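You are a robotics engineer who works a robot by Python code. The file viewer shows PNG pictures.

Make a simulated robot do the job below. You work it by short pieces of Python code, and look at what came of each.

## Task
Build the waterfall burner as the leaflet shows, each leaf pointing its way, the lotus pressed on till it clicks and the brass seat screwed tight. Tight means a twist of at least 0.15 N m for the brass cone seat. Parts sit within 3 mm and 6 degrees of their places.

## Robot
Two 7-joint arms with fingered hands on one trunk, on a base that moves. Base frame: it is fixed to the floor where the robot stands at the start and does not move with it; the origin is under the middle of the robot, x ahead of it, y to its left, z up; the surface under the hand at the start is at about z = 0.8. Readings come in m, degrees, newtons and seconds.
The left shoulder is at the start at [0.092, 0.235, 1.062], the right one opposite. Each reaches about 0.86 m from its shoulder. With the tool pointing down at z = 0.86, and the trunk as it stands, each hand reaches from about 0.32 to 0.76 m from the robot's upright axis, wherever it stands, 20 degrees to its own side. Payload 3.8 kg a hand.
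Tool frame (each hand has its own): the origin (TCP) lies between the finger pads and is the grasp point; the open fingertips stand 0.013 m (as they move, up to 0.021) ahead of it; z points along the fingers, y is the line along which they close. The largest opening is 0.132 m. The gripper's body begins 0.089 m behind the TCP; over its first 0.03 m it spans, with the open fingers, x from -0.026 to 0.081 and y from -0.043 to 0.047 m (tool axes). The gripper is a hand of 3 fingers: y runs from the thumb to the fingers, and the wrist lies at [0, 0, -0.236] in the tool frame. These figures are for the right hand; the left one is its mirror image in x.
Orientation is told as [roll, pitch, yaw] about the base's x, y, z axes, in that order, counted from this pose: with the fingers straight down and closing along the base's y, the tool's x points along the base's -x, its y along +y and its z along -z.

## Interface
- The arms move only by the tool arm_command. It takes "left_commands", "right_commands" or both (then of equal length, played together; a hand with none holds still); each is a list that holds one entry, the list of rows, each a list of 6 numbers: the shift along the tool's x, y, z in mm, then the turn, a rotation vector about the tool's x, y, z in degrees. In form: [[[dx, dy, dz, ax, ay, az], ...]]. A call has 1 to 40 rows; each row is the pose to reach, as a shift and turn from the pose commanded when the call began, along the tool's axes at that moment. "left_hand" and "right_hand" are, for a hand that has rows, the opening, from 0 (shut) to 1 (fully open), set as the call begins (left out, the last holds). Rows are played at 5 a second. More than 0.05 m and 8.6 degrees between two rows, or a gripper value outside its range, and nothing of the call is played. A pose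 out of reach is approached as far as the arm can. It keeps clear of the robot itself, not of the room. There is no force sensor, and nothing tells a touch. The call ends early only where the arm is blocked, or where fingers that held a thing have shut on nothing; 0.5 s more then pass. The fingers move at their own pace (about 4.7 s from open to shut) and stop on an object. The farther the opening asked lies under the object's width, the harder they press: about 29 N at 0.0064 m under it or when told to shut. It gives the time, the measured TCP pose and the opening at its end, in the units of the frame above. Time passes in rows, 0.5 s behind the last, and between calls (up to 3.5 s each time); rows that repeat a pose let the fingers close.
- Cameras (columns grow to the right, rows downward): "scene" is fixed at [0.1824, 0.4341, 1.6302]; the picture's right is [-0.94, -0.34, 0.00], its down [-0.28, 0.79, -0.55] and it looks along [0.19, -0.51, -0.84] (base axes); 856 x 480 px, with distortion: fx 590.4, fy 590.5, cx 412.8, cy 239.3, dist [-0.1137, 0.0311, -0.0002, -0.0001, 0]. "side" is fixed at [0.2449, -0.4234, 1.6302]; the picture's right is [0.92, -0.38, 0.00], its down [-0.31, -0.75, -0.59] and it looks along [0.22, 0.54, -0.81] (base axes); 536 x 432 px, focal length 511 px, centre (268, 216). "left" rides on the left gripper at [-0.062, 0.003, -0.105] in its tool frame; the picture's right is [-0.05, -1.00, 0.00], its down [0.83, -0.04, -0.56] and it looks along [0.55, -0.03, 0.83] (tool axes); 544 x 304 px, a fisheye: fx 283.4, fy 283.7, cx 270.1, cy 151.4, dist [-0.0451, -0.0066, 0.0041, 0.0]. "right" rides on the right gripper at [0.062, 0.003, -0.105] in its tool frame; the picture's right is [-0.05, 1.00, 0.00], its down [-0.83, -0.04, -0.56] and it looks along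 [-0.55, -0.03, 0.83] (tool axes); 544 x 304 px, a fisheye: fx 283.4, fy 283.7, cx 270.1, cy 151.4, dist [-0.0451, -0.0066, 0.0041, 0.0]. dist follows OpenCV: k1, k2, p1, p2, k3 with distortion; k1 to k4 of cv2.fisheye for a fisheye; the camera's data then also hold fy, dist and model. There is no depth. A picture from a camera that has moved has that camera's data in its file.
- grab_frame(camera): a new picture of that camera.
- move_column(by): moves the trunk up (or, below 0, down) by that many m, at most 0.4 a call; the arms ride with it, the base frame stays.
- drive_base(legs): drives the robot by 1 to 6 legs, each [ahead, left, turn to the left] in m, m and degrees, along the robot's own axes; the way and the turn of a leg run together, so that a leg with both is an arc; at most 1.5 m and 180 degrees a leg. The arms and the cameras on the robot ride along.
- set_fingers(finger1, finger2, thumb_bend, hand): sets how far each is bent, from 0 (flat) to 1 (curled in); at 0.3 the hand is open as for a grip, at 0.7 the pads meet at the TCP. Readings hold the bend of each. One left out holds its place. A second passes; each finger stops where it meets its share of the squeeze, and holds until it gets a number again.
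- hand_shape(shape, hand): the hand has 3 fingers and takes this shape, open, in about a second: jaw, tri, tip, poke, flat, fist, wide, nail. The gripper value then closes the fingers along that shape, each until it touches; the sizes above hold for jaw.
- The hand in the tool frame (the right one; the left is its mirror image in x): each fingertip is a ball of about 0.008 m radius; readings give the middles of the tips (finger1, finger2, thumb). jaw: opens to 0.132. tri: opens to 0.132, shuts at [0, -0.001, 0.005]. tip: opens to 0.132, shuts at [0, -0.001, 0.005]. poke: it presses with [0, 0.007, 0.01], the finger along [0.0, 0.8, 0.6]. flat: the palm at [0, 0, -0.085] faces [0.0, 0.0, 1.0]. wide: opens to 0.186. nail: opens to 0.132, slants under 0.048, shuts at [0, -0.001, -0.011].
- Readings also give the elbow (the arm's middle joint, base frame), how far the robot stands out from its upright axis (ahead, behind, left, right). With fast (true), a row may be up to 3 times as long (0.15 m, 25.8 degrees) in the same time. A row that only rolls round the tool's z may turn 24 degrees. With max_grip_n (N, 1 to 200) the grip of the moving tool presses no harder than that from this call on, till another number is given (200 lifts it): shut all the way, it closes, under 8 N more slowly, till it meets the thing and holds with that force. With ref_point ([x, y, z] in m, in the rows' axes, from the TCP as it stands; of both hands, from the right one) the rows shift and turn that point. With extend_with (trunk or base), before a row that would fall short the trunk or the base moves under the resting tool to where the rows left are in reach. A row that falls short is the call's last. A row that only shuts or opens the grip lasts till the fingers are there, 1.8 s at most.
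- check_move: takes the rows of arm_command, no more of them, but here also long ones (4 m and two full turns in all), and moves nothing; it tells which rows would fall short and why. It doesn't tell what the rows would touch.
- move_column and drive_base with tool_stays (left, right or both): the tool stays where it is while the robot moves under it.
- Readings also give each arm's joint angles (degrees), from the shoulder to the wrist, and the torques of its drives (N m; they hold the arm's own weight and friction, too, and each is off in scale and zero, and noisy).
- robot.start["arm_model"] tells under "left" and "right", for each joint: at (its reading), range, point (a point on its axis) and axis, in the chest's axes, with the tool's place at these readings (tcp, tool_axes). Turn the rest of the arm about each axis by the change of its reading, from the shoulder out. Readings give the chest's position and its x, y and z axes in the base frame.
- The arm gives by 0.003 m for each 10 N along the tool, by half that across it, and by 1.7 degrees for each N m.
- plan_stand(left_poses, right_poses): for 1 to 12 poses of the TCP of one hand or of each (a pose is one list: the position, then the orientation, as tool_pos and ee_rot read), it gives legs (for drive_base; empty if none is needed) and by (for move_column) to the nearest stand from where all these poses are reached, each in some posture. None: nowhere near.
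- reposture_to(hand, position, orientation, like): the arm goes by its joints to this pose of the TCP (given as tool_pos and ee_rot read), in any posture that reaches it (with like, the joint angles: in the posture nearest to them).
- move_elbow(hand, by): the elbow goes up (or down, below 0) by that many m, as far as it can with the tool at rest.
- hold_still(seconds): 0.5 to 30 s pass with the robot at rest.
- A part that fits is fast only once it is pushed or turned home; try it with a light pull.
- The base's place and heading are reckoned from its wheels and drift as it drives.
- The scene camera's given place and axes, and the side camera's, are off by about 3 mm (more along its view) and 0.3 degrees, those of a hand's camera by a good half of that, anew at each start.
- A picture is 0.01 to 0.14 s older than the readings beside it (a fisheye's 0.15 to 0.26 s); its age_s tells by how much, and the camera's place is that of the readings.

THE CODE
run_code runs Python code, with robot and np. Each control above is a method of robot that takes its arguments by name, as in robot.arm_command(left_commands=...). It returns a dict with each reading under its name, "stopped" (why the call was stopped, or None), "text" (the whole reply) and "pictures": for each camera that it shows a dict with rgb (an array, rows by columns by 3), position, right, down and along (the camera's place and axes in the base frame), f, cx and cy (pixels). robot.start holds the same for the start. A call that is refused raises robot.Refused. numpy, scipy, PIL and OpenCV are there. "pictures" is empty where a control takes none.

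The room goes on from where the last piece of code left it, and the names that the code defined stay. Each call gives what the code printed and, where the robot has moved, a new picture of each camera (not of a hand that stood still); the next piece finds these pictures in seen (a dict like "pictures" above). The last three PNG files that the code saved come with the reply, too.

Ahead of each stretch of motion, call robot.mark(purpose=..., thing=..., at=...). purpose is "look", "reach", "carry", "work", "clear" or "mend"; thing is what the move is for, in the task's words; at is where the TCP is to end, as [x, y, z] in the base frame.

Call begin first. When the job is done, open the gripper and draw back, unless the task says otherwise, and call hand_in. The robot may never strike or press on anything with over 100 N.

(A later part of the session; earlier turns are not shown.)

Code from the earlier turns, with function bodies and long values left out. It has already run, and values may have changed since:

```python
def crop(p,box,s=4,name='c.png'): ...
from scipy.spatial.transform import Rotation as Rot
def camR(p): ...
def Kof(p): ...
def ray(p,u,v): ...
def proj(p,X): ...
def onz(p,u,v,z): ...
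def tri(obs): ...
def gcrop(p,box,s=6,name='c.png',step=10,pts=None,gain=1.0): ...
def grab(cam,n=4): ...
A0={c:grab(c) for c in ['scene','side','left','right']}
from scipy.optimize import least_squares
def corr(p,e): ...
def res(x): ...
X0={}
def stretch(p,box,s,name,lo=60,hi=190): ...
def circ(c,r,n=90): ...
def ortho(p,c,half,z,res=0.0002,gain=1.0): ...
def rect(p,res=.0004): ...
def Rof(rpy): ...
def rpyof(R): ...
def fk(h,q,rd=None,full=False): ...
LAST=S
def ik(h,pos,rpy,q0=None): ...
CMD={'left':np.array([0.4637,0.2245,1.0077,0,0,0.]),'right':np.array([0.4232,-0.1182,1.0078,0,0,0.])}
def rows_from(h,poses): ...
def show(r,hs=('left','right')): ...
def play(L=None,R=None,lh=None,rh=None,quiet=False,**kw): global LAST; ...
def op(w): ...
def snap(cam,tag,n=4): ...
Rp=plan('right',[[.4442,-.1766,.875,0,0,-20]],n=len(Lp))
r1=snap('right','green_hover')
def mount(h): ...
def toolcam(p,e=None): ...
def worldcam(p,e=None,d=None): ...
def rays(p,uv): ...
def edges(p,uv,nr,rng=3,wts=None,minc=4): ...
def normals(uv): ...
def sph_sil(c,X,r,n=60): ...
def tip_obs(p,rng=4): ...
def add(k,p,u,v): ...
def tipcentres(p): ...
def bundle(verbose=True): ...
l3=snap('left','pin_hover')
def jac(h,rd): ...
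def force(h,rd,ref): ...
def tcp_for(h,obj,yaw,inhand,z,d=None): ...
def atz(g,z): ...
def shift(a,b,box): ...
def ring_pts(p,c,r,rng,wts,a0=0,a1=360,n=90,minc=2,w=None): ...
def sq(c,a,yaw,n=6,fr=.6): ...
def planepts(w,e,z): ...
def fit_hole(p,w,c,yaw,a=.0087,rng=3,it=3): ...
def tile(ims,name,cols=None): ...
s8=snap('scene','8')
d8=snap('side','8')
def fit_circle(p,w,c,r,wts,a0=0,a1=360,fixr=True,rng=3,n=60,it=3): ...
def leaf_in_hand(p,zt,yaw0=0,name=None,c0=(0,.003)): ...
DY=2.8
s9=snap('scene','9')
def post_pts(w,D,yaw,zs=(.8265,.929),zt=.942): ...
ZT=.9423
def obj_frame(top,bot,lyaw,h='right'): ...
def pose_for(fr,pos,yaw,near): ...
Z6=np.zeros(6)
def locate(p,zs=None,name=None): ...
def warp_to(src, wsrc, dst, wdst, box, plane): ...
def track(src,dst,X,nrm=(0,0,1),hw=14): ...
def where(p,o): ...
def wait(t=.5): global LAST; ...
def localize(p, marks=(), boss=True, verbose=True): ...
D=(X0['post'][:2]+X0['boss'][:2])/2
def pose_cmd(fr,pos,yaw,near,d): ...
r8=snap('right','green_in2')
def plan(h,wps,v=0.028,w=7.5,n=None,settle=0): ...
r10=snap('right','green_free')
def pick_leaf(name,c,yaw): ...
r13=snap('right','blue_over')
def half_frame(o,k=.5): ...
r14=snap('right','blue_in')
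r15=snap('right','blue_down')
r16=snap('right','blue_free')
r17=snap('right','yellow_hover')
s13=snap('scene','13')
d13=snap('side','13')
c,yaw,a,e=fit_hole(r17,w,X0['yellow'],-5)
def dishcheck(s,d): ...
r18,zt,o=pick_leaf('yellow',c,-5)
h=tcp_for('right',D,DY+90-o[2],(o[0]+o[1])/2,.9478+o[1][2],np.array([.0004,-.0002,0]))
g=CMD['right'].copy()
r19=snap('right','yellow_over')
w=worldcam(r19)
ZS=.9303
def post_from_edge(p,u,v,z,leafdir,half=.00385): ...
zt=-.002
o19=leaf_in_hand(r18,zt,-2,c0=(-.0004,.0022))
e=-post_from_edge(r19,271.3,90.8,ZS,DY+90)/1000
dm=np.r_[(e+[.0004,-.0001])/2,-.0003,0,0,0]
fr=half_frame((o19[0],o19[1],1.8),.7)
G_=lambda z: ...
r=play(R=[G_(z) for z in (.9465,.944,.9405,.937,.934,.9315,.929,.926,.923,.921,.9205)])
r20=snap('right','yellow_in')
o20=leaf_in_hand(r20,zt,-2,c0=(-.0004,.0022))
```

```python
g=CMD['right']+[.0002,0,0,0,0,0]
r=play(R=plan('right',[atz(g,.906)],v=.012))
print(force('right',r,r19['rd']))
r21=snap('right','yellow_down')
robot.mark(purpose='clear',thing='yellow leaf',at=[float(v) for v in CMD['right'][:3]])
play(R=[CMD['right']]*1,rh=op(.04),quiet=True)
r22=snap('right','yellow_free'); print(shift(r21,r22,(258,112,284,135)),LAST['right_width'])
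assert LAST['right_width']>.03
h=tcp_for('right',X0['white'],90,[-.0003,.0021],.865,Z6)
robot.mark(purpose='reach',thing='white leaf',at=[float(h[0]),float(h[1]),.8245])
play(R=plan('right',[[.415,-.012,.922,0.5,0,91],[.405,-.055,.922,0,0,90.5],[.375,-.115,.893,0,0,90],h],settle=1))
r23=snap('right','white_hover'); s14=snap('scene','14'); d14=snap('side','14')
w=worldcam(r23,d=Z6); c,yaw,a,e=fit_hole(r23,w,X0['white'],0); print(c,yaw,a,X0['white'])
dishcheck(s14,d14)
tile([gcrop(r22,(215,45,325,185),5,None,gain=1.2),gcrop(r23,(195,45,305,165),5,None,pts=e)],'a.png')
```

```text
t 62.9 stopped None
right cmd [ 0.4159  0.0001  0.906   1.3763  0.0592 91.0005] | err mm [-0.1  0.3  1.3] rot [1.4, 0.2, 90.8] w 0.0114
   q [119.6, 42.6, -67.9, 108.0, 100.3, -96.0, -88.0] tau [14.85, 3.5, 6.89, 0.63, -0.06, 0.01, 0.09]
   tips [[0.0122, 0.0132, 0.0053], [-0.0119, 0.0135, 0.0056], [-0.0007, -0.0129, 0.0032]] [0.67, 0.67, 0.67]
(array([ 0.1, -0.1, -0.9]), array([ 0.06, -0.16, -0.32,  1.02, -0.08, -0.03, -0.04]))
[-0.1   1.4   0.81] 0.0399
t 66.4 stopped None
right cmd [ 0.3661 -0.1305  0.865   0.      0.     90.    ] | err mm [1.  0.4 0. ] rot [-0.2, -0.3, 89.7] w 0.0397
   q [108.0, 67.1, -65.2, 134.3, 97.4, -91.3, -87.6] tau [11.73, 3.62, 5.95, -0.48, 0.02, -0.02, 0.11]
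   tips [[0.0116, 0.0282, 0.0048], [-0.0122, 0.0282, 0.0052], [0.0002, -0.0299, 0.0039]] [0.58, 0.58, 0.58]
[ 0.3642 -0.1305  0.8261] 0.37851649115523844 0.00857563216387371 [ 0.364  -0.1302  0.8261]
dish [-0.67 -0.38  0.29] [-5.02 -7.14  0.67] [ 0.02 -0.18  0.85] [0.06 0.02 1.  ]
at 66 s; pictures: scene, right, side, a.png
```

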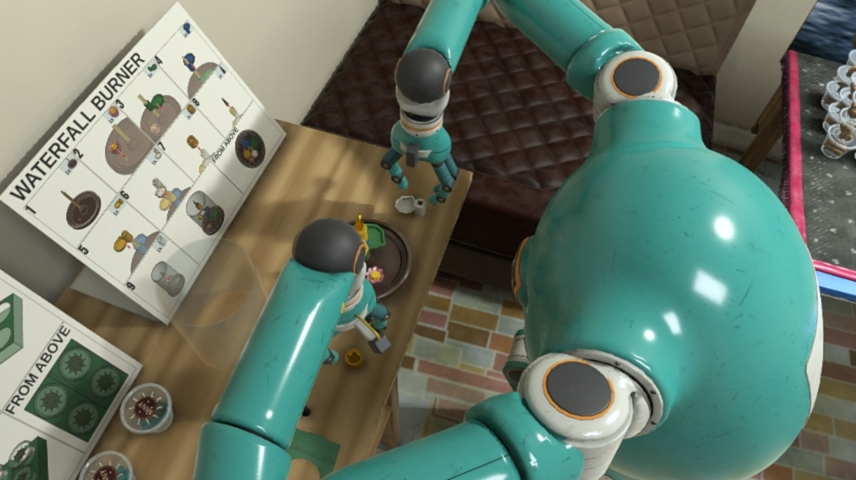

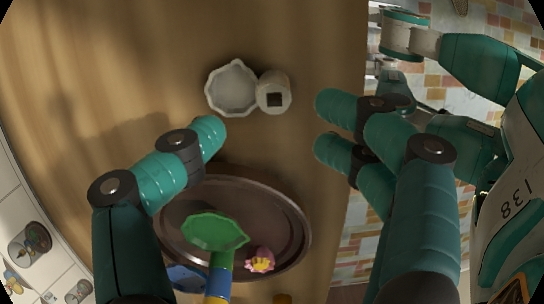

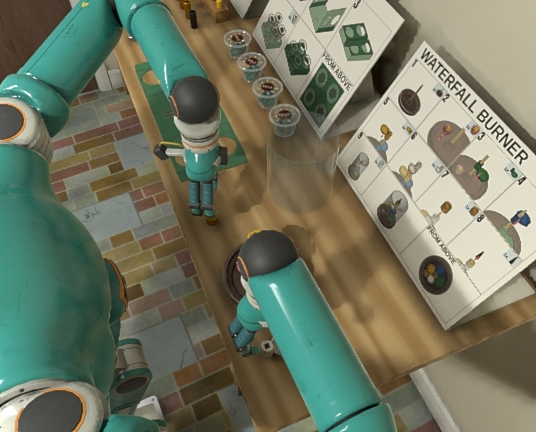

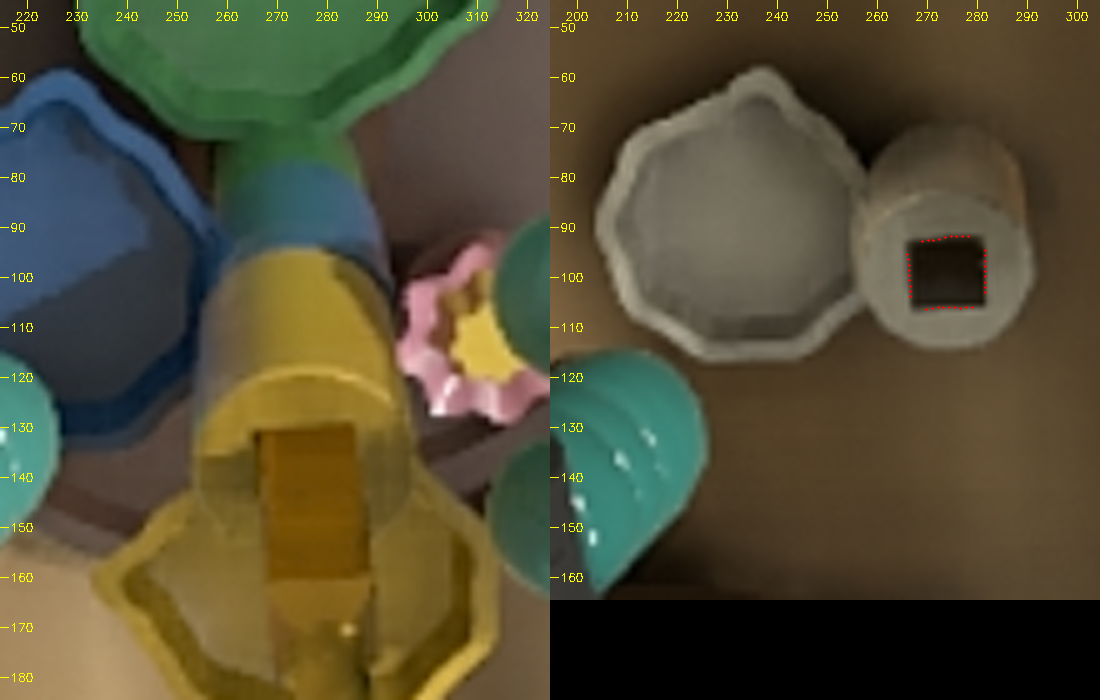

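```python
g=tcp_for('right',c,90,[-.0003,.0021],.8258,Z6)
play(R=plan('right',[g],v=.016),rh=op(.032),quiet=True)
play(R=[g]*2,rh=0,max_grip_n=12)
r24=snap('right','white_grip'); zt=g[2]-.0003-.826
def leaf_in_hand(p,zt,yaw0=0,name=None,c0=(0,.003),arc=(-85,35)):
    t=toolcam(p)
    c,yaw,a,e=fit_hole(p,t,[c0[0],c0[1],zt],yaw0,rng=4)
    cb,r_,eb=fit_circle(p,t,c+[0,0,.026],.0098,None,*arc,rng=3)
    print(p['tag'],'top',c*1000,'hole',round(a*1000,2),'leaf-hand yaw',round(-yaw,2),'bottom',cb*1000)
    return c,cb,-yaw,gcrop(p,(215,60,320,165),6,name,pts=np.vstack([e,eb]),gain=1.3)
o=leaf_in_hand(r24,zt,90,c0=(-.0003,.0021),arc=(-50,35))
assert abs(o[0][1]-.0022)<.0012 and abs(o[2]+90)<9
h=tcp_for('right',D,DY-180-o[2],o[0]-[0,.0003,0],.9478+o[1][2],np.array([.0004,-.0002,0]))
robot.mark(purpose='carry',thing='white leaf',at=[float(h[0]),float(h[1]),.934])
Rp=plan('right',[g+[.002,.003,.035,0,0,-15],[.39,-.065,.955,0,0,-20],h],settle=1,w=8.2)
print(robot.check_move(right_commands=[rows_from('right',Rp)])['text'])
play(R=Rp)
r25=snap('right','white_over'); o25=leaf_in_hand(r25,zt,-o[2],c0=(-.0004,.0022),arc=(-50,35))
tile([o[3],o25[3]],'a.png')
w=worldcam(r25,d=Z6)
gcrop(r25,(200,0,340,130),7,'b.png',pts=np.vstack([post_pts(w,D,DY,zs=np.linspace(.908,.9305,3)),proj(w,circ([*D,.908],.0098,30))]),gain=1.4)
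```

```text
t 69.4 stopped None
right cmd [ 0.3663 -0.1308  0.8258  0.      0.     90.    ] | err mm [ 1.2  0.1 -1.1] rot [-0.2, -0.2, 89.7] w 0.0093
   q [103.2, 65.8, -68.3, 134.9, 90.4, -88.9, -87.2] tau [11.97, 3.5, 5.86, 0.82, 0.01, -0.03, 0.06]
   tips [[0.0124, 0.0109, 0.0048], [-0.0125, 0.0128, 0.0056], [-0.0003, -0.0145, 0.0048]] [0.68, 0.67, 0.66]
white_grip top [-1.562   0.6198 -0.5   ] hole 8.77 leaf-hand yaw -92.91 bottom [-1.0398  0.4247 25.5   ]
Traceback (most recent call last):
  File "code40", line 13, in <module>
    assert abs(o[0][1]-.0022)<.0012 and abs(o[2]+90)<9
           ^^^^^^^^^^^^^^^^^^^^^^^^^^^^^^^^^^^^^^^^^^^
AssertionError
at 69 s; pictures: scene, right, side
```

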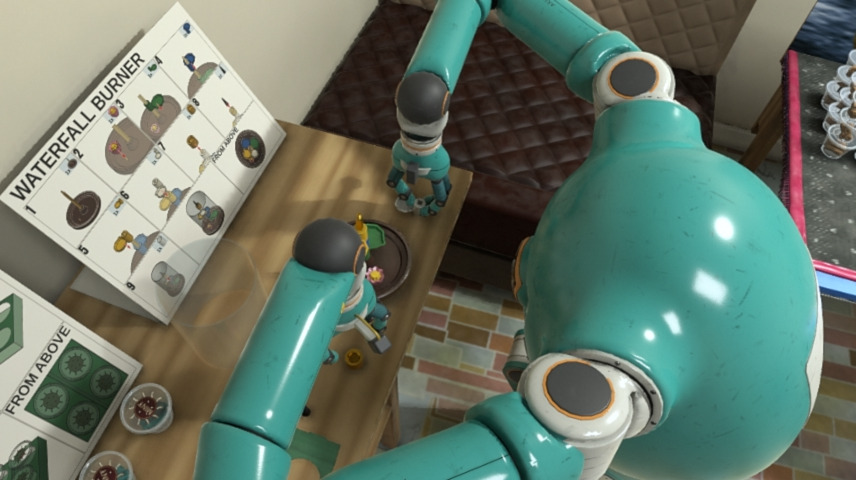

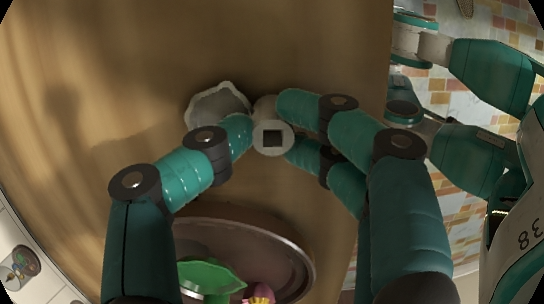

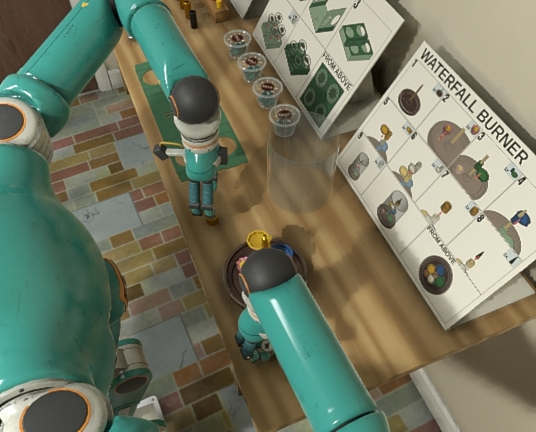

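```python
print(r24['position']-worldcam(r24,e=Z6,d=Z6)['position'])
t=toolcam(r24); cc,rr,e=fit_circle(r24,t,o[0],.0098,[-.33,-.33,-.33],fixr=False,rng=2); print(cc,rr)
t2=toolcam(r18); print(fit_circle(r18,t2,o19[0],.0098,[-.5,-.5,0],fixr=False,rng=2)[:2])
tile([o[3],gcrop(r24,(175,70,335,180),5,None,gain=1.4,pts=e)],'a.png')
```

```text
[-0.001  -0.0009 -0.0021]
[-0.0016  0.0008 -0.0005] 0.009510356177868768
(array([ 0.0001,  0.0022, -0.002 ]), np.float64(0.009795600088735161))
at 69 s; pictures: a.png
```

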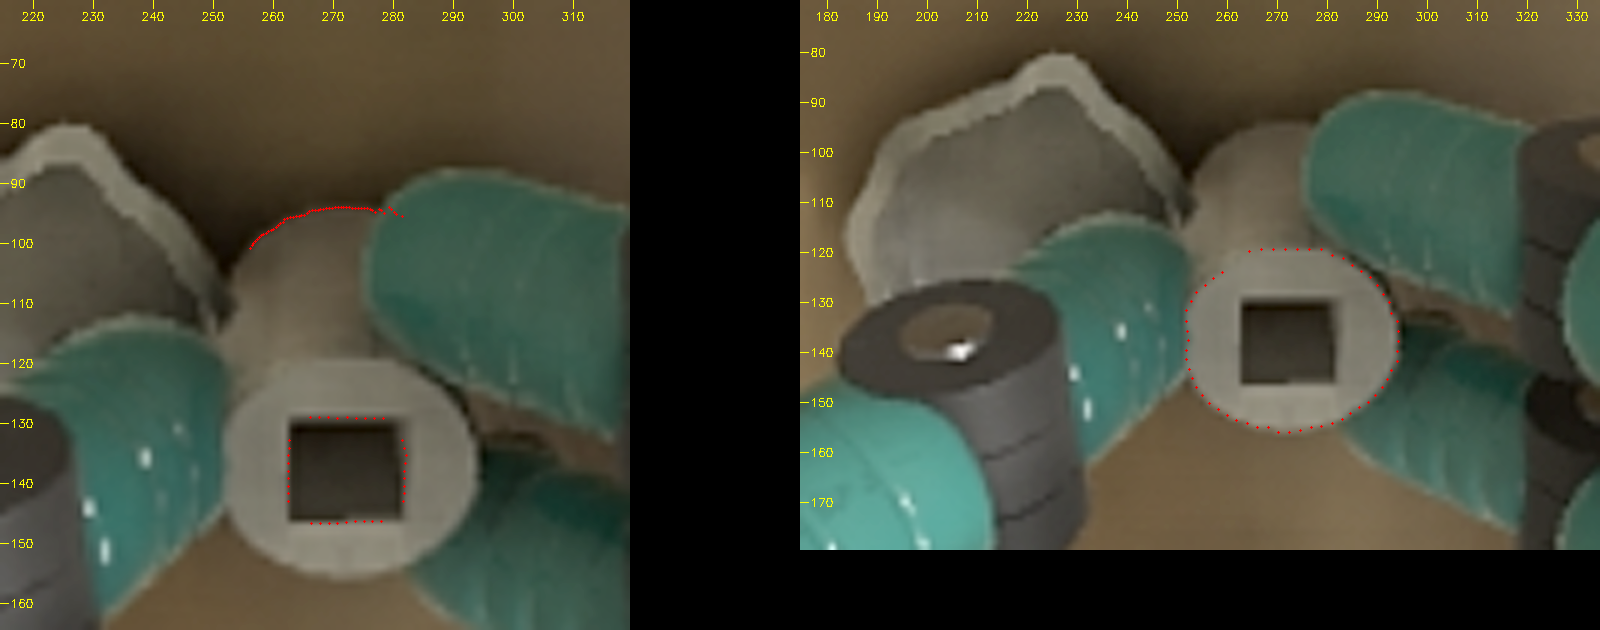

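```python
zt=-.0014
o=leaf_in_hand(r24,zt,92,c0=(-.001,.0007),arc=(-50,25))
h=tcp_for('right',D,DY-180-o[2],(o[0]+o[1])/2,.9478+o[1][2],np.array([.0004,-.0002,0]))
robot.mark(purpose='carry',thing='white leaf',at=[float(h[0]),float(h[1]),.933])
Rp=plan('right',[g+[.002,.003,.035,0,0,-12],[.39,-.065,.955,0,0,-20],h],settle=1,w=8.2)
print(robot.check_move(right_commands=[rows_from('right',Rp)])['text'])
play(R=Rp)
r25=snap('right','white_over'); o25=leaf_in_hand(r25,zt,-o[2],c0=o[0][:2],arc=(-50,25))
tile([o[3],o25[3]],'a.png')
w=worldcam(r25,d=Z6)
gcrop(r25,(200,0,340,130),7,'b.png',pts=np.vstack([post_pts(w,D,DY,zs=np.linspace(.908,.9305,3)),proj(w,circ([*D,.908],.0098,30))]),gain=1.4)
```

```text
white_grip top [-1.0138  0.64   -1.4   ] hole 8.69 leaf-hand yaw -93.03 bottom [-0.6939  0.4015 24.6   ]
every row is in reach
right fingertips at the last pose, as now bent (base frame): [[0.423, 0.015, 0.967], [0.427, -0.009, 0.966], [0.398, 0.0, 0.968]]
t 74.8 stopped None
right cmd [  0.4123   0.0016   0.9724   0.       0.     -84.1697] | err mm [-0.3  1.1  0.6] rot [-0.1, -0.2, -84.4] w 0.009
   q [136.9, 46.5, -78.1, 105.7, 113.4, -90.2, 83.7] tau [14.28, 3.6, 7.05, -1.0, -0.08, 0.09, 0.09]
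   tips [[0.0124, 0.0109, 0.0048], [-0.0125, 0.0128, 0.0056], [-0.0003, -0.0145, 0.0048]] [0.68, 0.67, 0.66]
white_over top [-0.9459  0.644  -1.4   ] hole 8.71 leaf-hand yaw -92.39 bottom [-0.7093  0.1701 24.6   ]
at 75 s; pictures: scene, right, side, a.png, b.png
```

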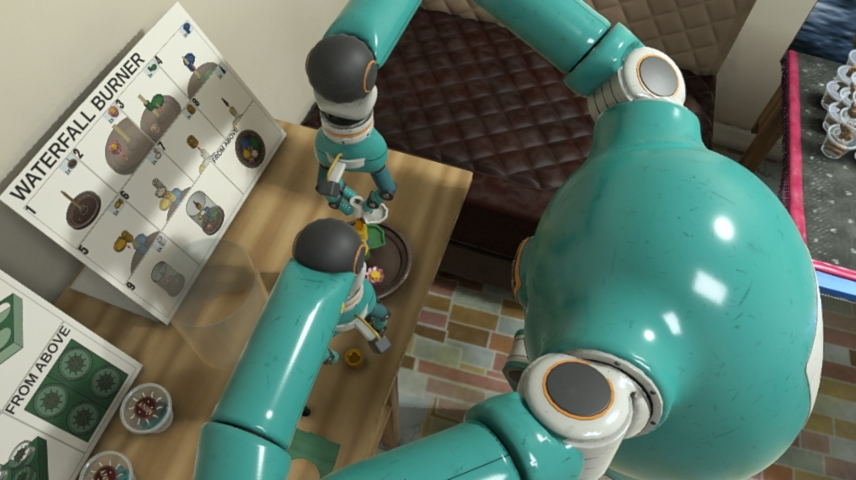

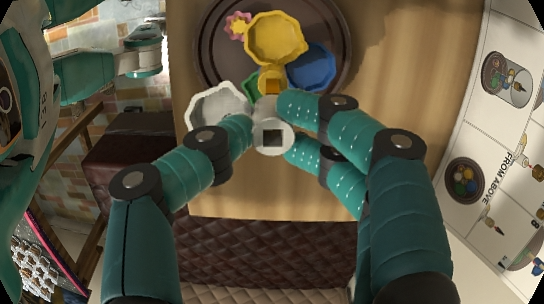

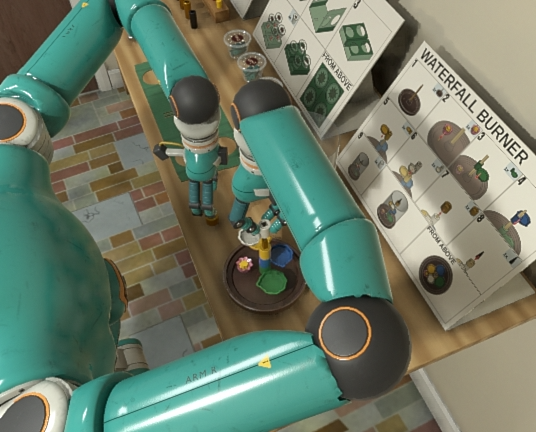

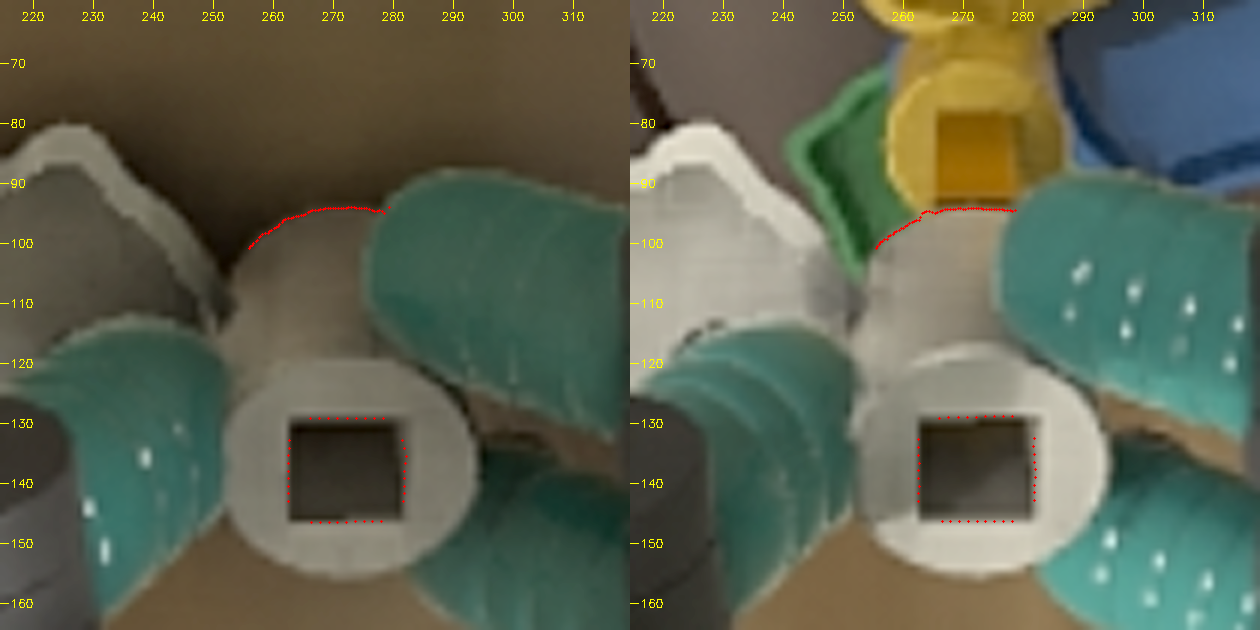

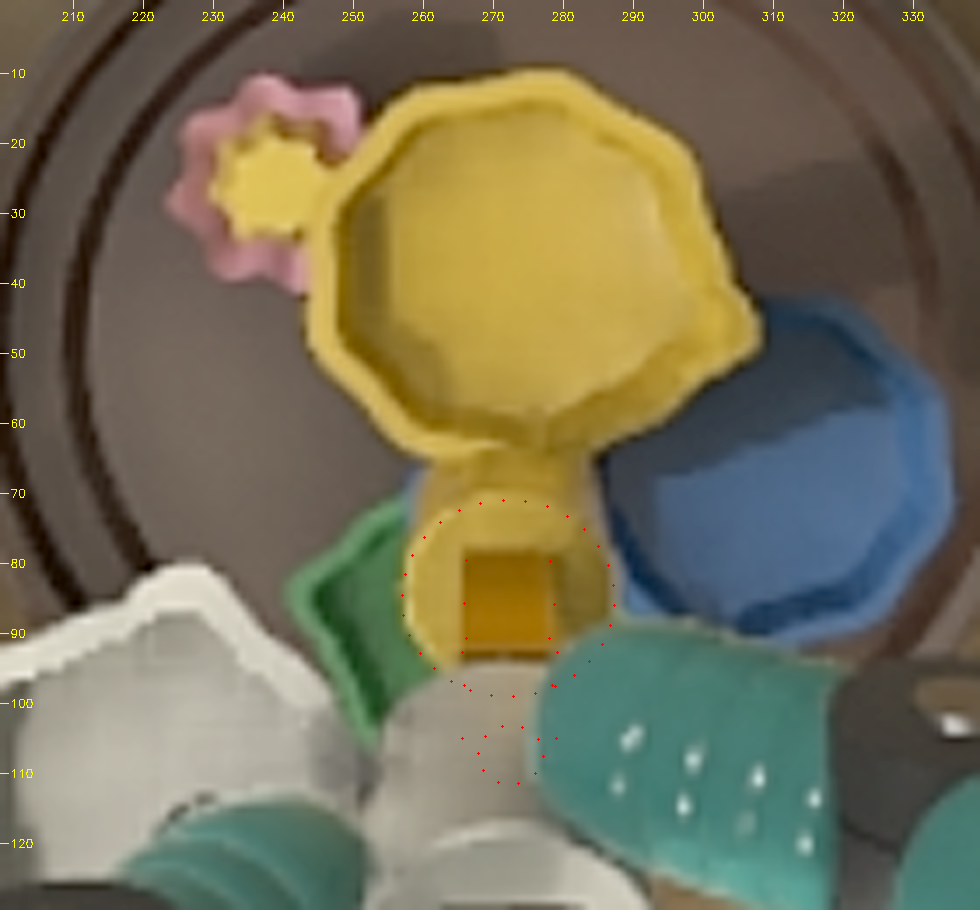

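```python
print(post_from_edge(r25,272,92.5,ZS,DY-90))
dm=np.array([.0002,0,-.0002,0,0,0])
fr=half_frame((o[0],o[1],-92.7),.7)
G_=lambda z: pose_cmd(fr,[D[0],D[1],z],DY-180,-85,dm)
print(G_(.9465))
r=play(R=[G_(z) for z in (.9465,.944,.9405,.937,.934,.9315,.929,.926,.9225,.921)])
F,_=force('right',r,r25['rd']); print(F)
r26=snap('right','white_in'); sh=shift(r25,r26,(256,119,290,128)); print(sh)
assert F[2]>-4 and abs(sh[1])<2 and r['right_tool_pos'][2]-CMD['right'][2]<.0025
r=play(R=[G_(z) for z in (.917,.912,.909,.908,.908)]); print(force('right',r,r25['rd']))
r27=snap('right','white_down')
gcrop(r27,(175,25,345,175),6,'a.png',gain=1.2)
```

```text
[-0.1824  0.1269]
[  0.4124   0.0015   0.9713   0.3679  -0.4935 -84.5032]
t 77.2 stopped None
right cmd [  0.4124   0.0015   0.9458   0.3679  -0.4935 -84.5032] | err mm [ 1.  -0.7 -1.2] rot [0.3, -0.4, -84.5] w 0.0091
   q [135.3, 46.4, -80.5, 108.1, 110.6, -87.0, 85.2] tau [15.06, 2.92, 7.0, -1.48, 0.09, -0.29, 0.12]
   tips [[0.0124, 0.0109, 0.0048], [-0.0125, 0.0128, 0.0056], [-0.0003, -0.0145, 0.0048]] [0.68, 0.67, 0.66]
[-0.7 -1.5  1.7]
[-0.23 -0.06  0.97]
t 78.7 stopped None
right cmd [  0.4124   0.0015   0.9328   0.3679  -0.4935 -84.5032] | err mm [ 0.3  0.2 -0.1] rot [0.3, -0.4, -84.5] w 0.0105
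   q [134.2, 46.1, -81.1, 108.8, 109.3, -86.0, 85.7] tau [14.26, 3.11, 6.38, -0.82, -0.09, 0.04, 0.11]
   tips [[0.0124, 0.0109, 0.0048], [-0.0116, 0.0128, 0.0047], [-0.0003, -0.0145, 0.0048]] [0.68, 0.67, 0.66]
(array([ 0. , -0.2, -1.3]), array([-0.02, -0.49, -0.67,  0.18, -0.01, -0.05,  0.02]))
at 79 s; pictures: scene, right, side, a.png
```

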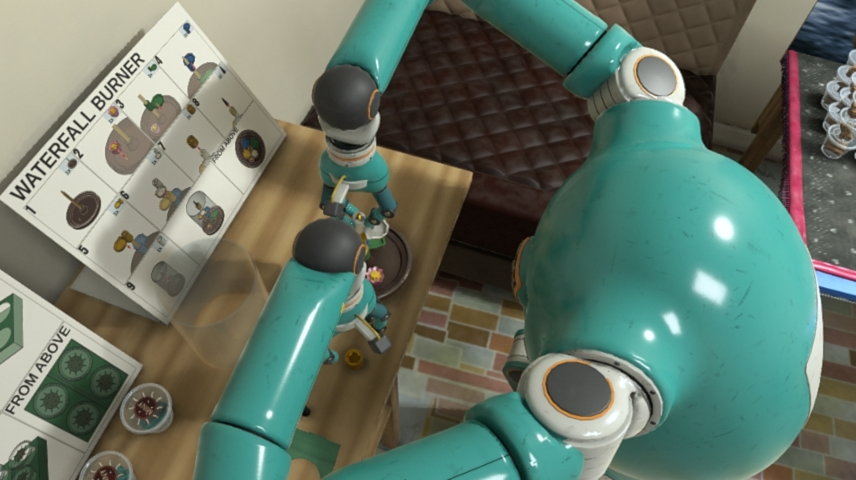

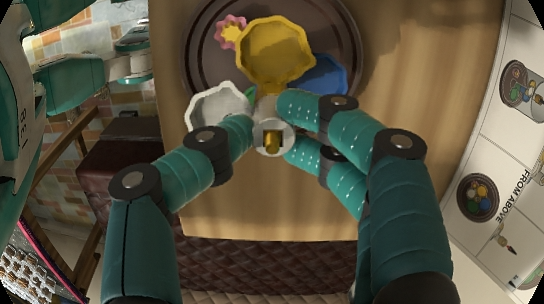

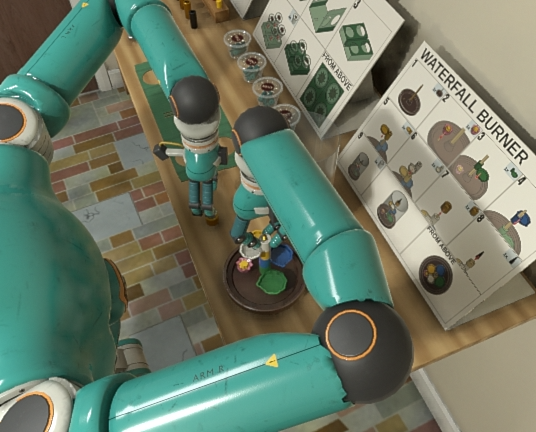

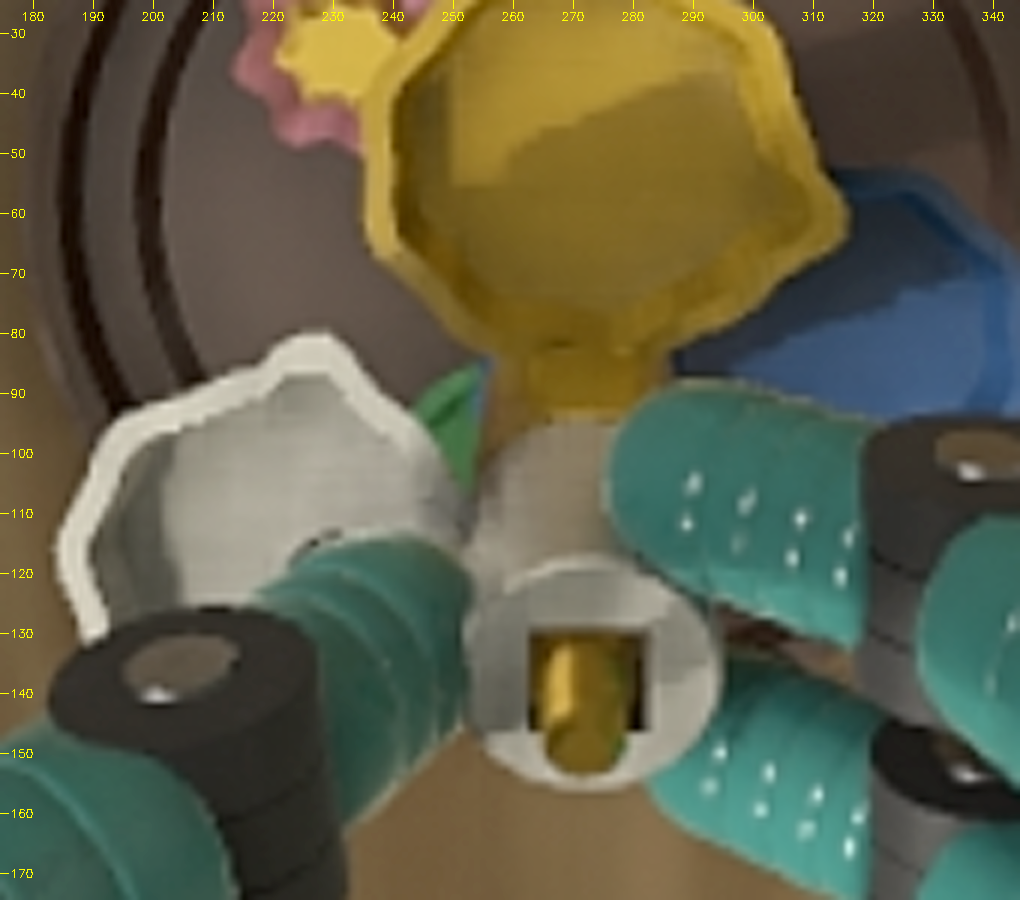

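```python
# rim radii and heights from near and far edges in close views
def ring_fit(ps,r,z,wts,rng=2.5):
    x=np.array([D[0],D[1],r,z])
    for it in range(3):
        ES=[(worldcam(p),ring_pts(p,[x[0],x[1],x[3]],x[2],rng if it==0 else 1.5,wts,n=180,minc=3)) for p in ps]
        s=least_squares(lambda x:np.concatenate([(np.hypot(*(planepts(w,e,x[3])[:,:2]-x[:2]).T)-x[2])/.0002 for w,e in ES if len(e)]),x,x_scale=.001,loss='cauchy'); x=s.x
    return x,np.median(np.abs(s.fun))*.2,len(s.fun)
ps=[l3,r10,r13,r14,r8,A0['right'],r1]
print('rim inner top',ring_fit(ps,.070,.820,[.33,.33,.33]))
print('ledge outer',ring_fit(ps,.0695,.815,[-.33,-.33,-.33]))
print('ledge inner',ring_fit(ps,.0615,.815,[.33,.33,.33]))
print('floor edge',ring_fit(ps,.0595,.812,[-.33,-.33,-.33]))
w=worldcam(l3)
for v in (24.5,27.3,32.2,37.3): print(v,[round(np.hypot(*(onz(w,263,v,z)[:2]-D)),4) for z in (.818,.820,.822)])
def hold_pose(tilt,wopen,rr,zb,dirn=-90):
    y=wopen/2+.008; f=np.array([-.012,y,.005]); t=np.array([0,-y-.001,.004]); a=np.arctan2(.012,2*y+.001)
    best=None
    for sg in (1,-1):
        R=Rot.from_euler('z',dirn+90,degrees=True).as_matrix()@Rot.from_euler('x',tilt,degrees=True).as_matrix()@Rof([0,0,-90])@Rot.from_euler('z',sg*a).as_matrix()
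        if best is None or abs((R@(f-t))[2])<abs((best@(f-t))[2]): best=R
    R=best; half=np.linalg.norm(f-t)/2; m=np.r_[D+np.sqrt(rr**2-half**2)*np.array([np.cos(np.radians(dirn)),np.sin(np.radians(dirn))]),zb]
    return np.r_[m-R@(f+t)/2,rpyof(R)]
HP=hold_pose(58,.07,.072,.829); print(HP)
g=CMD['right'].copy()
Rp=plan('right',[g+[0,-.012,.02,0,0,0],np.r_[.413,-.065,.935,HP[3]*.45,HP[4]*.45,-90],HP+[0,-.003,.03,0,0,0],HP+[0,0,.006,0,0,0]],settle=1)
print(len(Rp),robot.check_move(right_commands=[rows_from('right',Rp)])['text'])
R=Rof(HP[3:]); print([np.round(HP[:3]+R@np.array(v),3) for v in ([.081,0,-.089],[.081,0,-.125],[0,0,-.236])])
```

```text
rim inner top (array([0.4135, 0.0007, 0.0704, 0.8218]), np.float64(0.222136869541735), 722)
ledge outer (array([0.4134, 0.0007, 0.0683, 0.8163]), np.float64(0.1725965376608643), 646)
ledge inner (array([0.4134, 0.0006, 0.0609, 0.8156]), np.float64(0.14668117542966652), 581)
floor edge (array([0.4134, 0.0007, 0.0579, 0.8118]), np.float64(0.15187311727377778), 575)
24.5 [np.float64(0.0784), np.float64(0.0786), np.float64(0.0789)]
27.3 [np.float64(0.0766), np.float64(0.0769), np.float64(0.0772)]
32.2 [np.float64(0.0736), np.float64(0.074), np.float64(0.0743)]
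37.3 [np.float64(0.0705), np.float64(0.0708), np.float64(0.0712)]
[  0.413   -0.0571   0.8365  12.3345  57.1501 -75.4104]
15 every row is in reach
right fingertips at the last pose, as now bent (base frame): [[0.423, -0.046, 0.851], [0.428, -0.058, 0.831], [0.399, -0.055, 0.839]]
[array([ 0.402, -0.09 ,  0.952]), array([ 0.402, -0.121,  0.971]), array([ 0.413, -0.257,  0.962])]
at 79 s; pictures: scene, side
```

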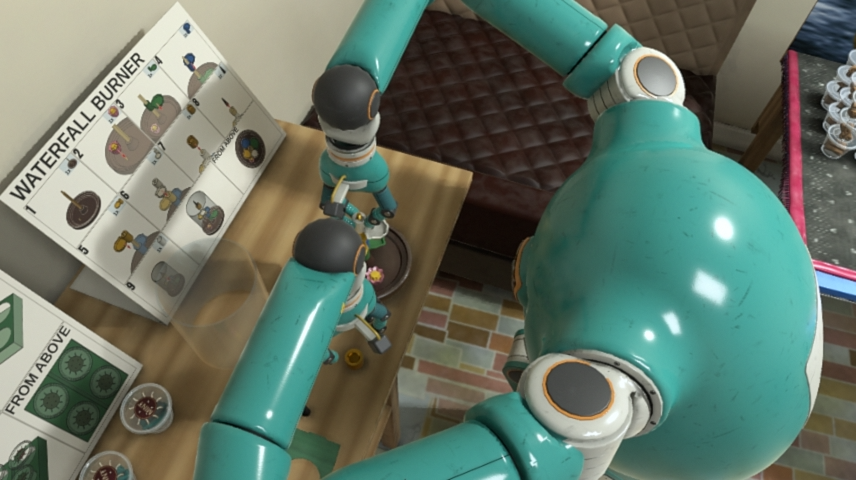

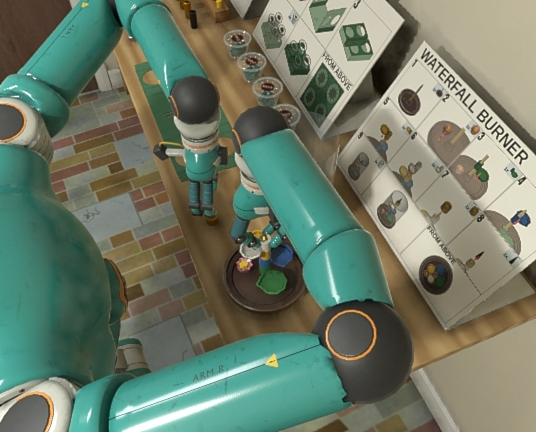

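```python
D=np.array([.4133,.0006])
robot.mark(purpose='clear',thing='white leaf',at=[float(v) for v in CMD['right'][:3]])
play(R=[CMD['right']+[0,0,-.0005,0,0,0]],rh=op(.034),quiet=True)
r28=snap('right','white_free'); print(shift(r27,r28,(256,116,274,129)),LAST['right_width'])
assert LAST['right_width']>.022
HP=hold_pose(58,.07,.0718,.830)
robot.mark(purpose='reach',thing='dish',at=[float(v) for v in HP[:3]])
g=CMD['right'].copy()
Rp=plan('right',[g+[0,-.008,.022,0,0,0],np.r_[.413,-.065,.935,HP[3]*.45,HP[4]*.45,-83],HP+[0,-.003,.03,0,0,0],HP+[0,0,.004,0,0,0]],settle=1)
r=play(R=Rp,rh=op(.07))
r29=snap('right','rim_hover'); s15=snap('scene','15'); d15=snap('side','15'); l10=snap('left','seat_hover3')
dishcheck(s15,d15)
R=Rof(r['right_ee_rot']); T=np.array(r['right_tool_pos'])+np.array(r['right_fingertips'])@R.T; print(T,np.hypot(*(T[:,:2]-D).T))
w=worldcam(r29,d=Z6)
gcrop(r29,(100,0,440,240),3.5,'a.png',gain=1.3,pts=np.vstack([proj(w,circ([*D,.822],.0705,60)),proj(w,circ([*D,.8158],.061,60))]))
w=worldcam(l10,d=Z6); c,r_,e=fit_circle(l10,w,X0['seat'],.0132,[-.7,-.7,.7],fixr=False,rng=2.5); print(c,r_,X0['seat'])
c2,r2_,e2=fit_circle(l10,w,c,.0094,[.5,.5,0],fixr=False,rng=2); print(c2,r2_)
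tile([gcrop(l10,(230,50,300,120),8,None,gain=1.5,pts=np.vstack([e,e2,proj(w,circ([*c[:2],.8002],r_,30))])),gcrop(r28,(235,95,305,165),8,None,gain=1.2)],'b.png')
```

```text
[15.24  7.62  0.62] 0.0334
t 83.0 stopped None
right cmd [  0.413   -0.0568   0.8415  12.3345  57.1501 -75.4104] | err mm [0.6 1.  0.5] rot [12.2, 57.0, -75.8] w 0.0696
   q [83.8, 81.9, -68.9, 125.8, 125.3, -28.7, 26.8] tau [10.68, 5.8, 6.54, 1.53, 0.21, 0.46, 0.1]
   tips [[0.0114, 0.0418, 0.0052], [-0.0117, 0.043, 0.0058], [-0.0008, -0.0435, 0.0039]] [0.49, 0.49, 0.49]
dish [-0.14 -0.12  0.58] [-4.12 12.62  0.49] [  2.57 -11.35   0.63] [0.03 0.04 1.  ]
[[ 0.4535 -0.0425  0.8536]
 [ 0.4578 -0.0541  0.834 ]
 [ 0.3706 -0.0559  0.8342]] [0.059  0.0705 0.0708]
[0.366  0.161  0.8187] 0.013199324925713359 [0.3658 0.1612 0.8187]
[0.3661 0.1609 0.8187] 0.009571180104681675
at 83 s; pictures: scene, right, side, a.png, b.png
```

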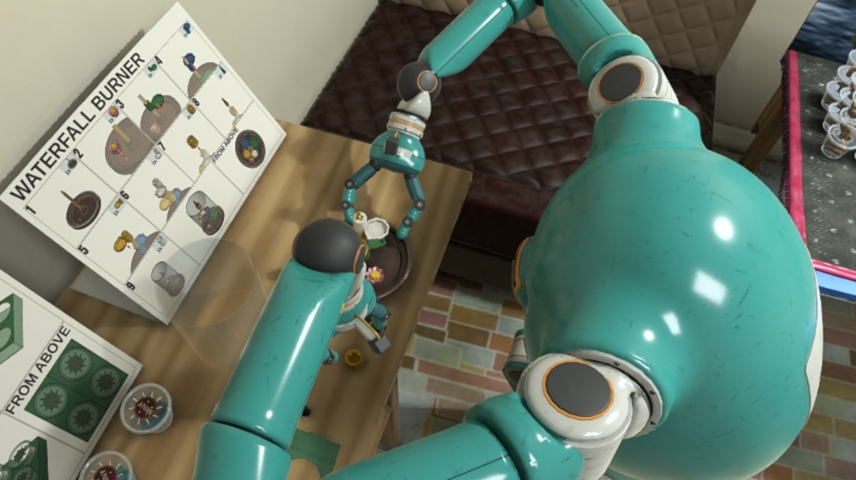

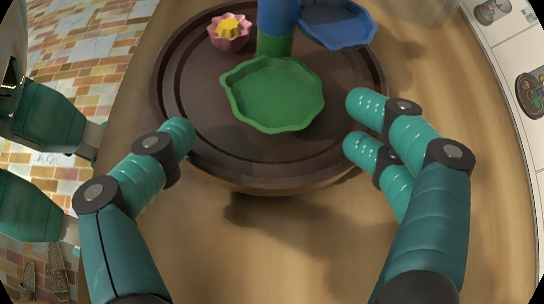

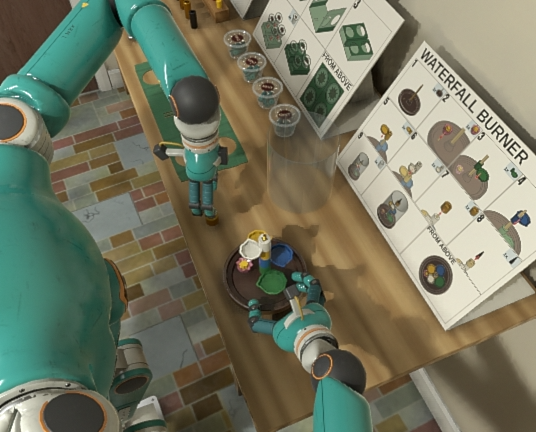

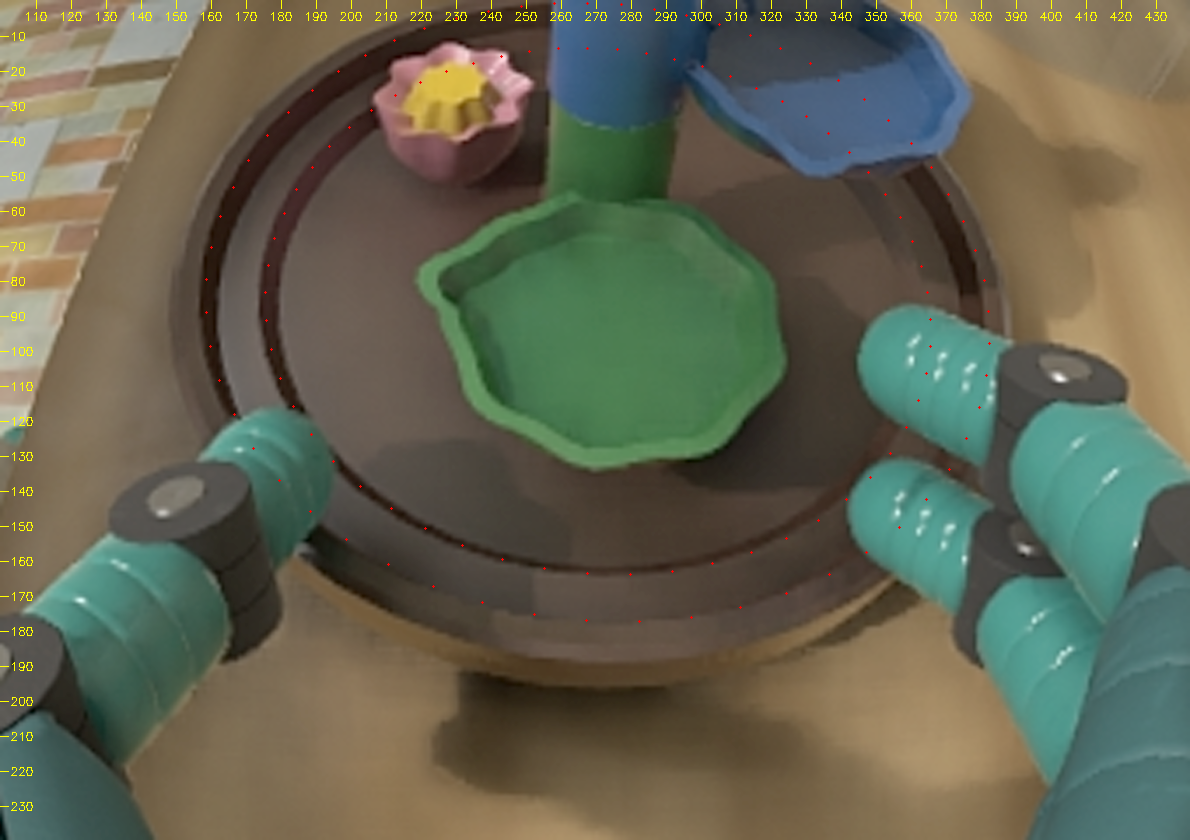

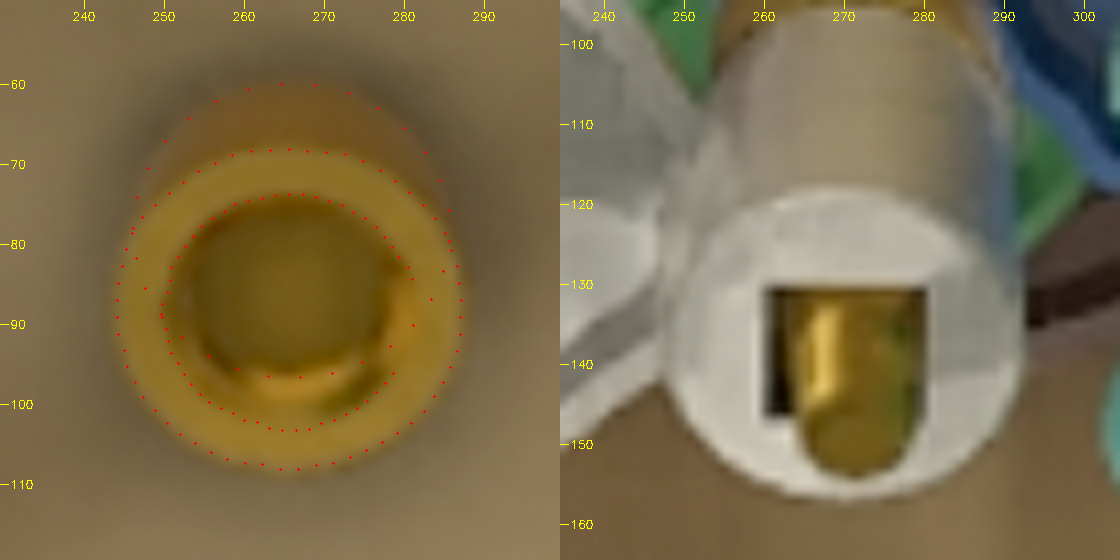

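```python
g=tcp_for('left',[.366,.161],150,[0,.0017],.816,Z6)
robot.mark(purpose='reach',thing='brass seat',at=[float(v) for v in g[:3]])
Lp=plan('left',[g],v=.016)
HP2=HP+[-.0003,-.0010,-.0028,0,0,0]
r=play(Lp,plan('right',[HP2+[0,0,.004,0,0,0],HP2],n=len(Lp)),lh=op(.038),quiet=True)
r=play([g]*2,lh=0,max_grip_n=12)
show(r,['right']); print('right force',force('right',r,r29['rd']))
l11=snap('left','seat_grip'); r30=snap('right','rim_press')
def seat_in_hand(p,z,c0=(0,.002)):
    t=toolcam(p); c,r_,e=fit_circle(p,t,[*c0,z],.00957,[.5,.5,0],fixr=False,rng=3)
    c1,r1_,e1=fit_circle(p,t,c,.0132,[-.9,-.1,.5],fixr=False,rng=2)
    cb,_,eb=fit_circle(p,t,c1+[0,0,.0185],.0132,None,140,250,rng=2.5)
    print(p['tag'],'inner',c*1000,round(r_*1000,2),'outer',c1*1000,round(r1_*1000,2),'bottom',cb*1000)
    return c1,cb,0,gcrop(p,(220,80,310,175),7,None,pts=np.vstack([e,e1,eb]),gain=1.5)
zs=g[2]+((r['left_tool_pos'][2]-g[2])+(l11['position'][2]-.105-g[2]))/3-.8187; print(zs)
o=seat_in_hand(l11,zs)
assert .015<r['left_width']<.028
h=tcp_for('left',D,156,o[0],.948+zs+.0185,Z6)
robot.mark(purpose='carry',thing='brass seat',at=[float(h[0]),float(h[1]),.956])
Lp=plan('left',[g+[.001,-.003,.045,0,0,1],[.39,.085,.957,0,0,153],h],settle=1)
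ck=robot.check_move(left_commands=[rows_from('left',Lp)])['text']; print(ck); assert ck.startswith('every row')
r=play(Lp); show(r,['right']); print('right force',force('right',r,r29['rd']))
l12=snap('left','seat_over'); r31=snap('right','rim_press2'); d16=snap('side','16'); o12=seat_in_hand(l12,zs)
w=worldcam(l12,d=Z6)
tile([o[3],o12[3]],'a.png')
gcrop(l12,(190,0,340,170),6,'b.png',pts=np.vstack([proj(w,circ([*D,z],r_,40)) for z,r_ in ((.934,.0098),(.908,.0098),(.8157,.061))]),gain=1.3)
```

```text
t 86.3 stopped None
left cmd [  0.3669   0.1625   0.816    0.       0.     150.    ] | err mm [-0.1 -0.5 -0.3] rot [0.0, 0.0, 150.0] w 0.018
   q [105.6, 73.0, -74.7, 136.6, -89.7, 83.3, 148.0] tau [11.64, 3.69, 4.5, 0.5, 0.0, 0.04, -0.01]
   tips [[-0.0119, 0.017, 0.0052], [0.0121, 0.0172, 0.0047], [0.0007, -0.0163, 0.0044]] [0.65, 0.65, 0.65]
t 86.3 stopped None
right cmd [  0.4127  -0.0578   0.8347  12.3345  57.1501 -75.4104] | err mm [ 1.7 -0.2  3.7] rot [11.3, 57.4, -76.7] w 0.07
   q [82.8, 81.7, -68.4, 125.2, 126.1, -28.8, 25.9] tau [7.0, 7.32, 3.15, 1.09, -0.93, -0.86, -0.28]
   tips [[0.0114, 0.0418, 0.0052], [-0.0117, 0.043, 0.0058], [0.0007, -0.0445, 0.0041]] [0.49, 0.49, 0.49]
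right force (array([ -0.1,  -2.9, -10.2]), array([-3.68,  1.52, -3.39, -0.44, -1.14, -1.32, -0.38]))
-0.0029333333333333433
seat_grip inner [ 0.8485  2.4271 -2.9333] 9.54 outer [ 0.7969  2.4554 -2.9333] 13.29 bottom [ 0.4012  2.158  15.5667]
every row is in reach
left fingertips at the last pose, as now bent (base frame): [[0.396, -0.008, 0.959], [0.418, -0.018, 0.959], [0.421, 0.018, 0.96]]
t 89.0 stopped None
left cmd [  0.4136   0.0032   0.9636   0.       0.     156.    ] | err mm [0.6 0.  0.9] rot [0.3, 0.0, 156.2] w 0.0183
   q [129.8, 45.9, -70.6, 106.6, -71.3, 95.1, 157.4] tau [15.17, 3.84, 5.65, -0.79, -0.08, -0.09, -0.04]
   tips [[-0.0119, 0.017, 0.0052], [0.0121, 0.0172, 0.0047], [0.0007, -0.0163, 0.0044]] [0.65, 0.65, 0.65]
t 89.0 stopped None
right cmd [  0.4127  -0.0578   0.8347  12.3345  57.1501 -75.4104] | err mm [ 1.8 -0.1  3.7] rot [11.5, 57.4, -76.6] w 0.0703
   q [82.9, 81.7, -68.4, 125.3, 126.0, -28.7, 26.0] tau [6.5, 7.02, 3.15, 1.12, -0.68, -0.97, -0.35]
   tips [[0.0114, 0.0418, 0.0052], [-0.0117, 0.043, 0.0058], [0.0007, -0.0445, 0.0041]] [0.49, 0.49, 0.49]
right force (array([-1.2, -3. , -9.1]), array([-4.18,  1.22, -3.39, -0.41, -0.89, -1.43, -0.45]))
seat_over inner [ 1.2348  2.544  -2.9333] 9.62 outer [ 1.1105  2.5694 -2.9333] 13.31 bottom [ 0.9372  2.3614 15.5667]
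at 89 s; pictures: scene, left, side, a.png, b.png
```

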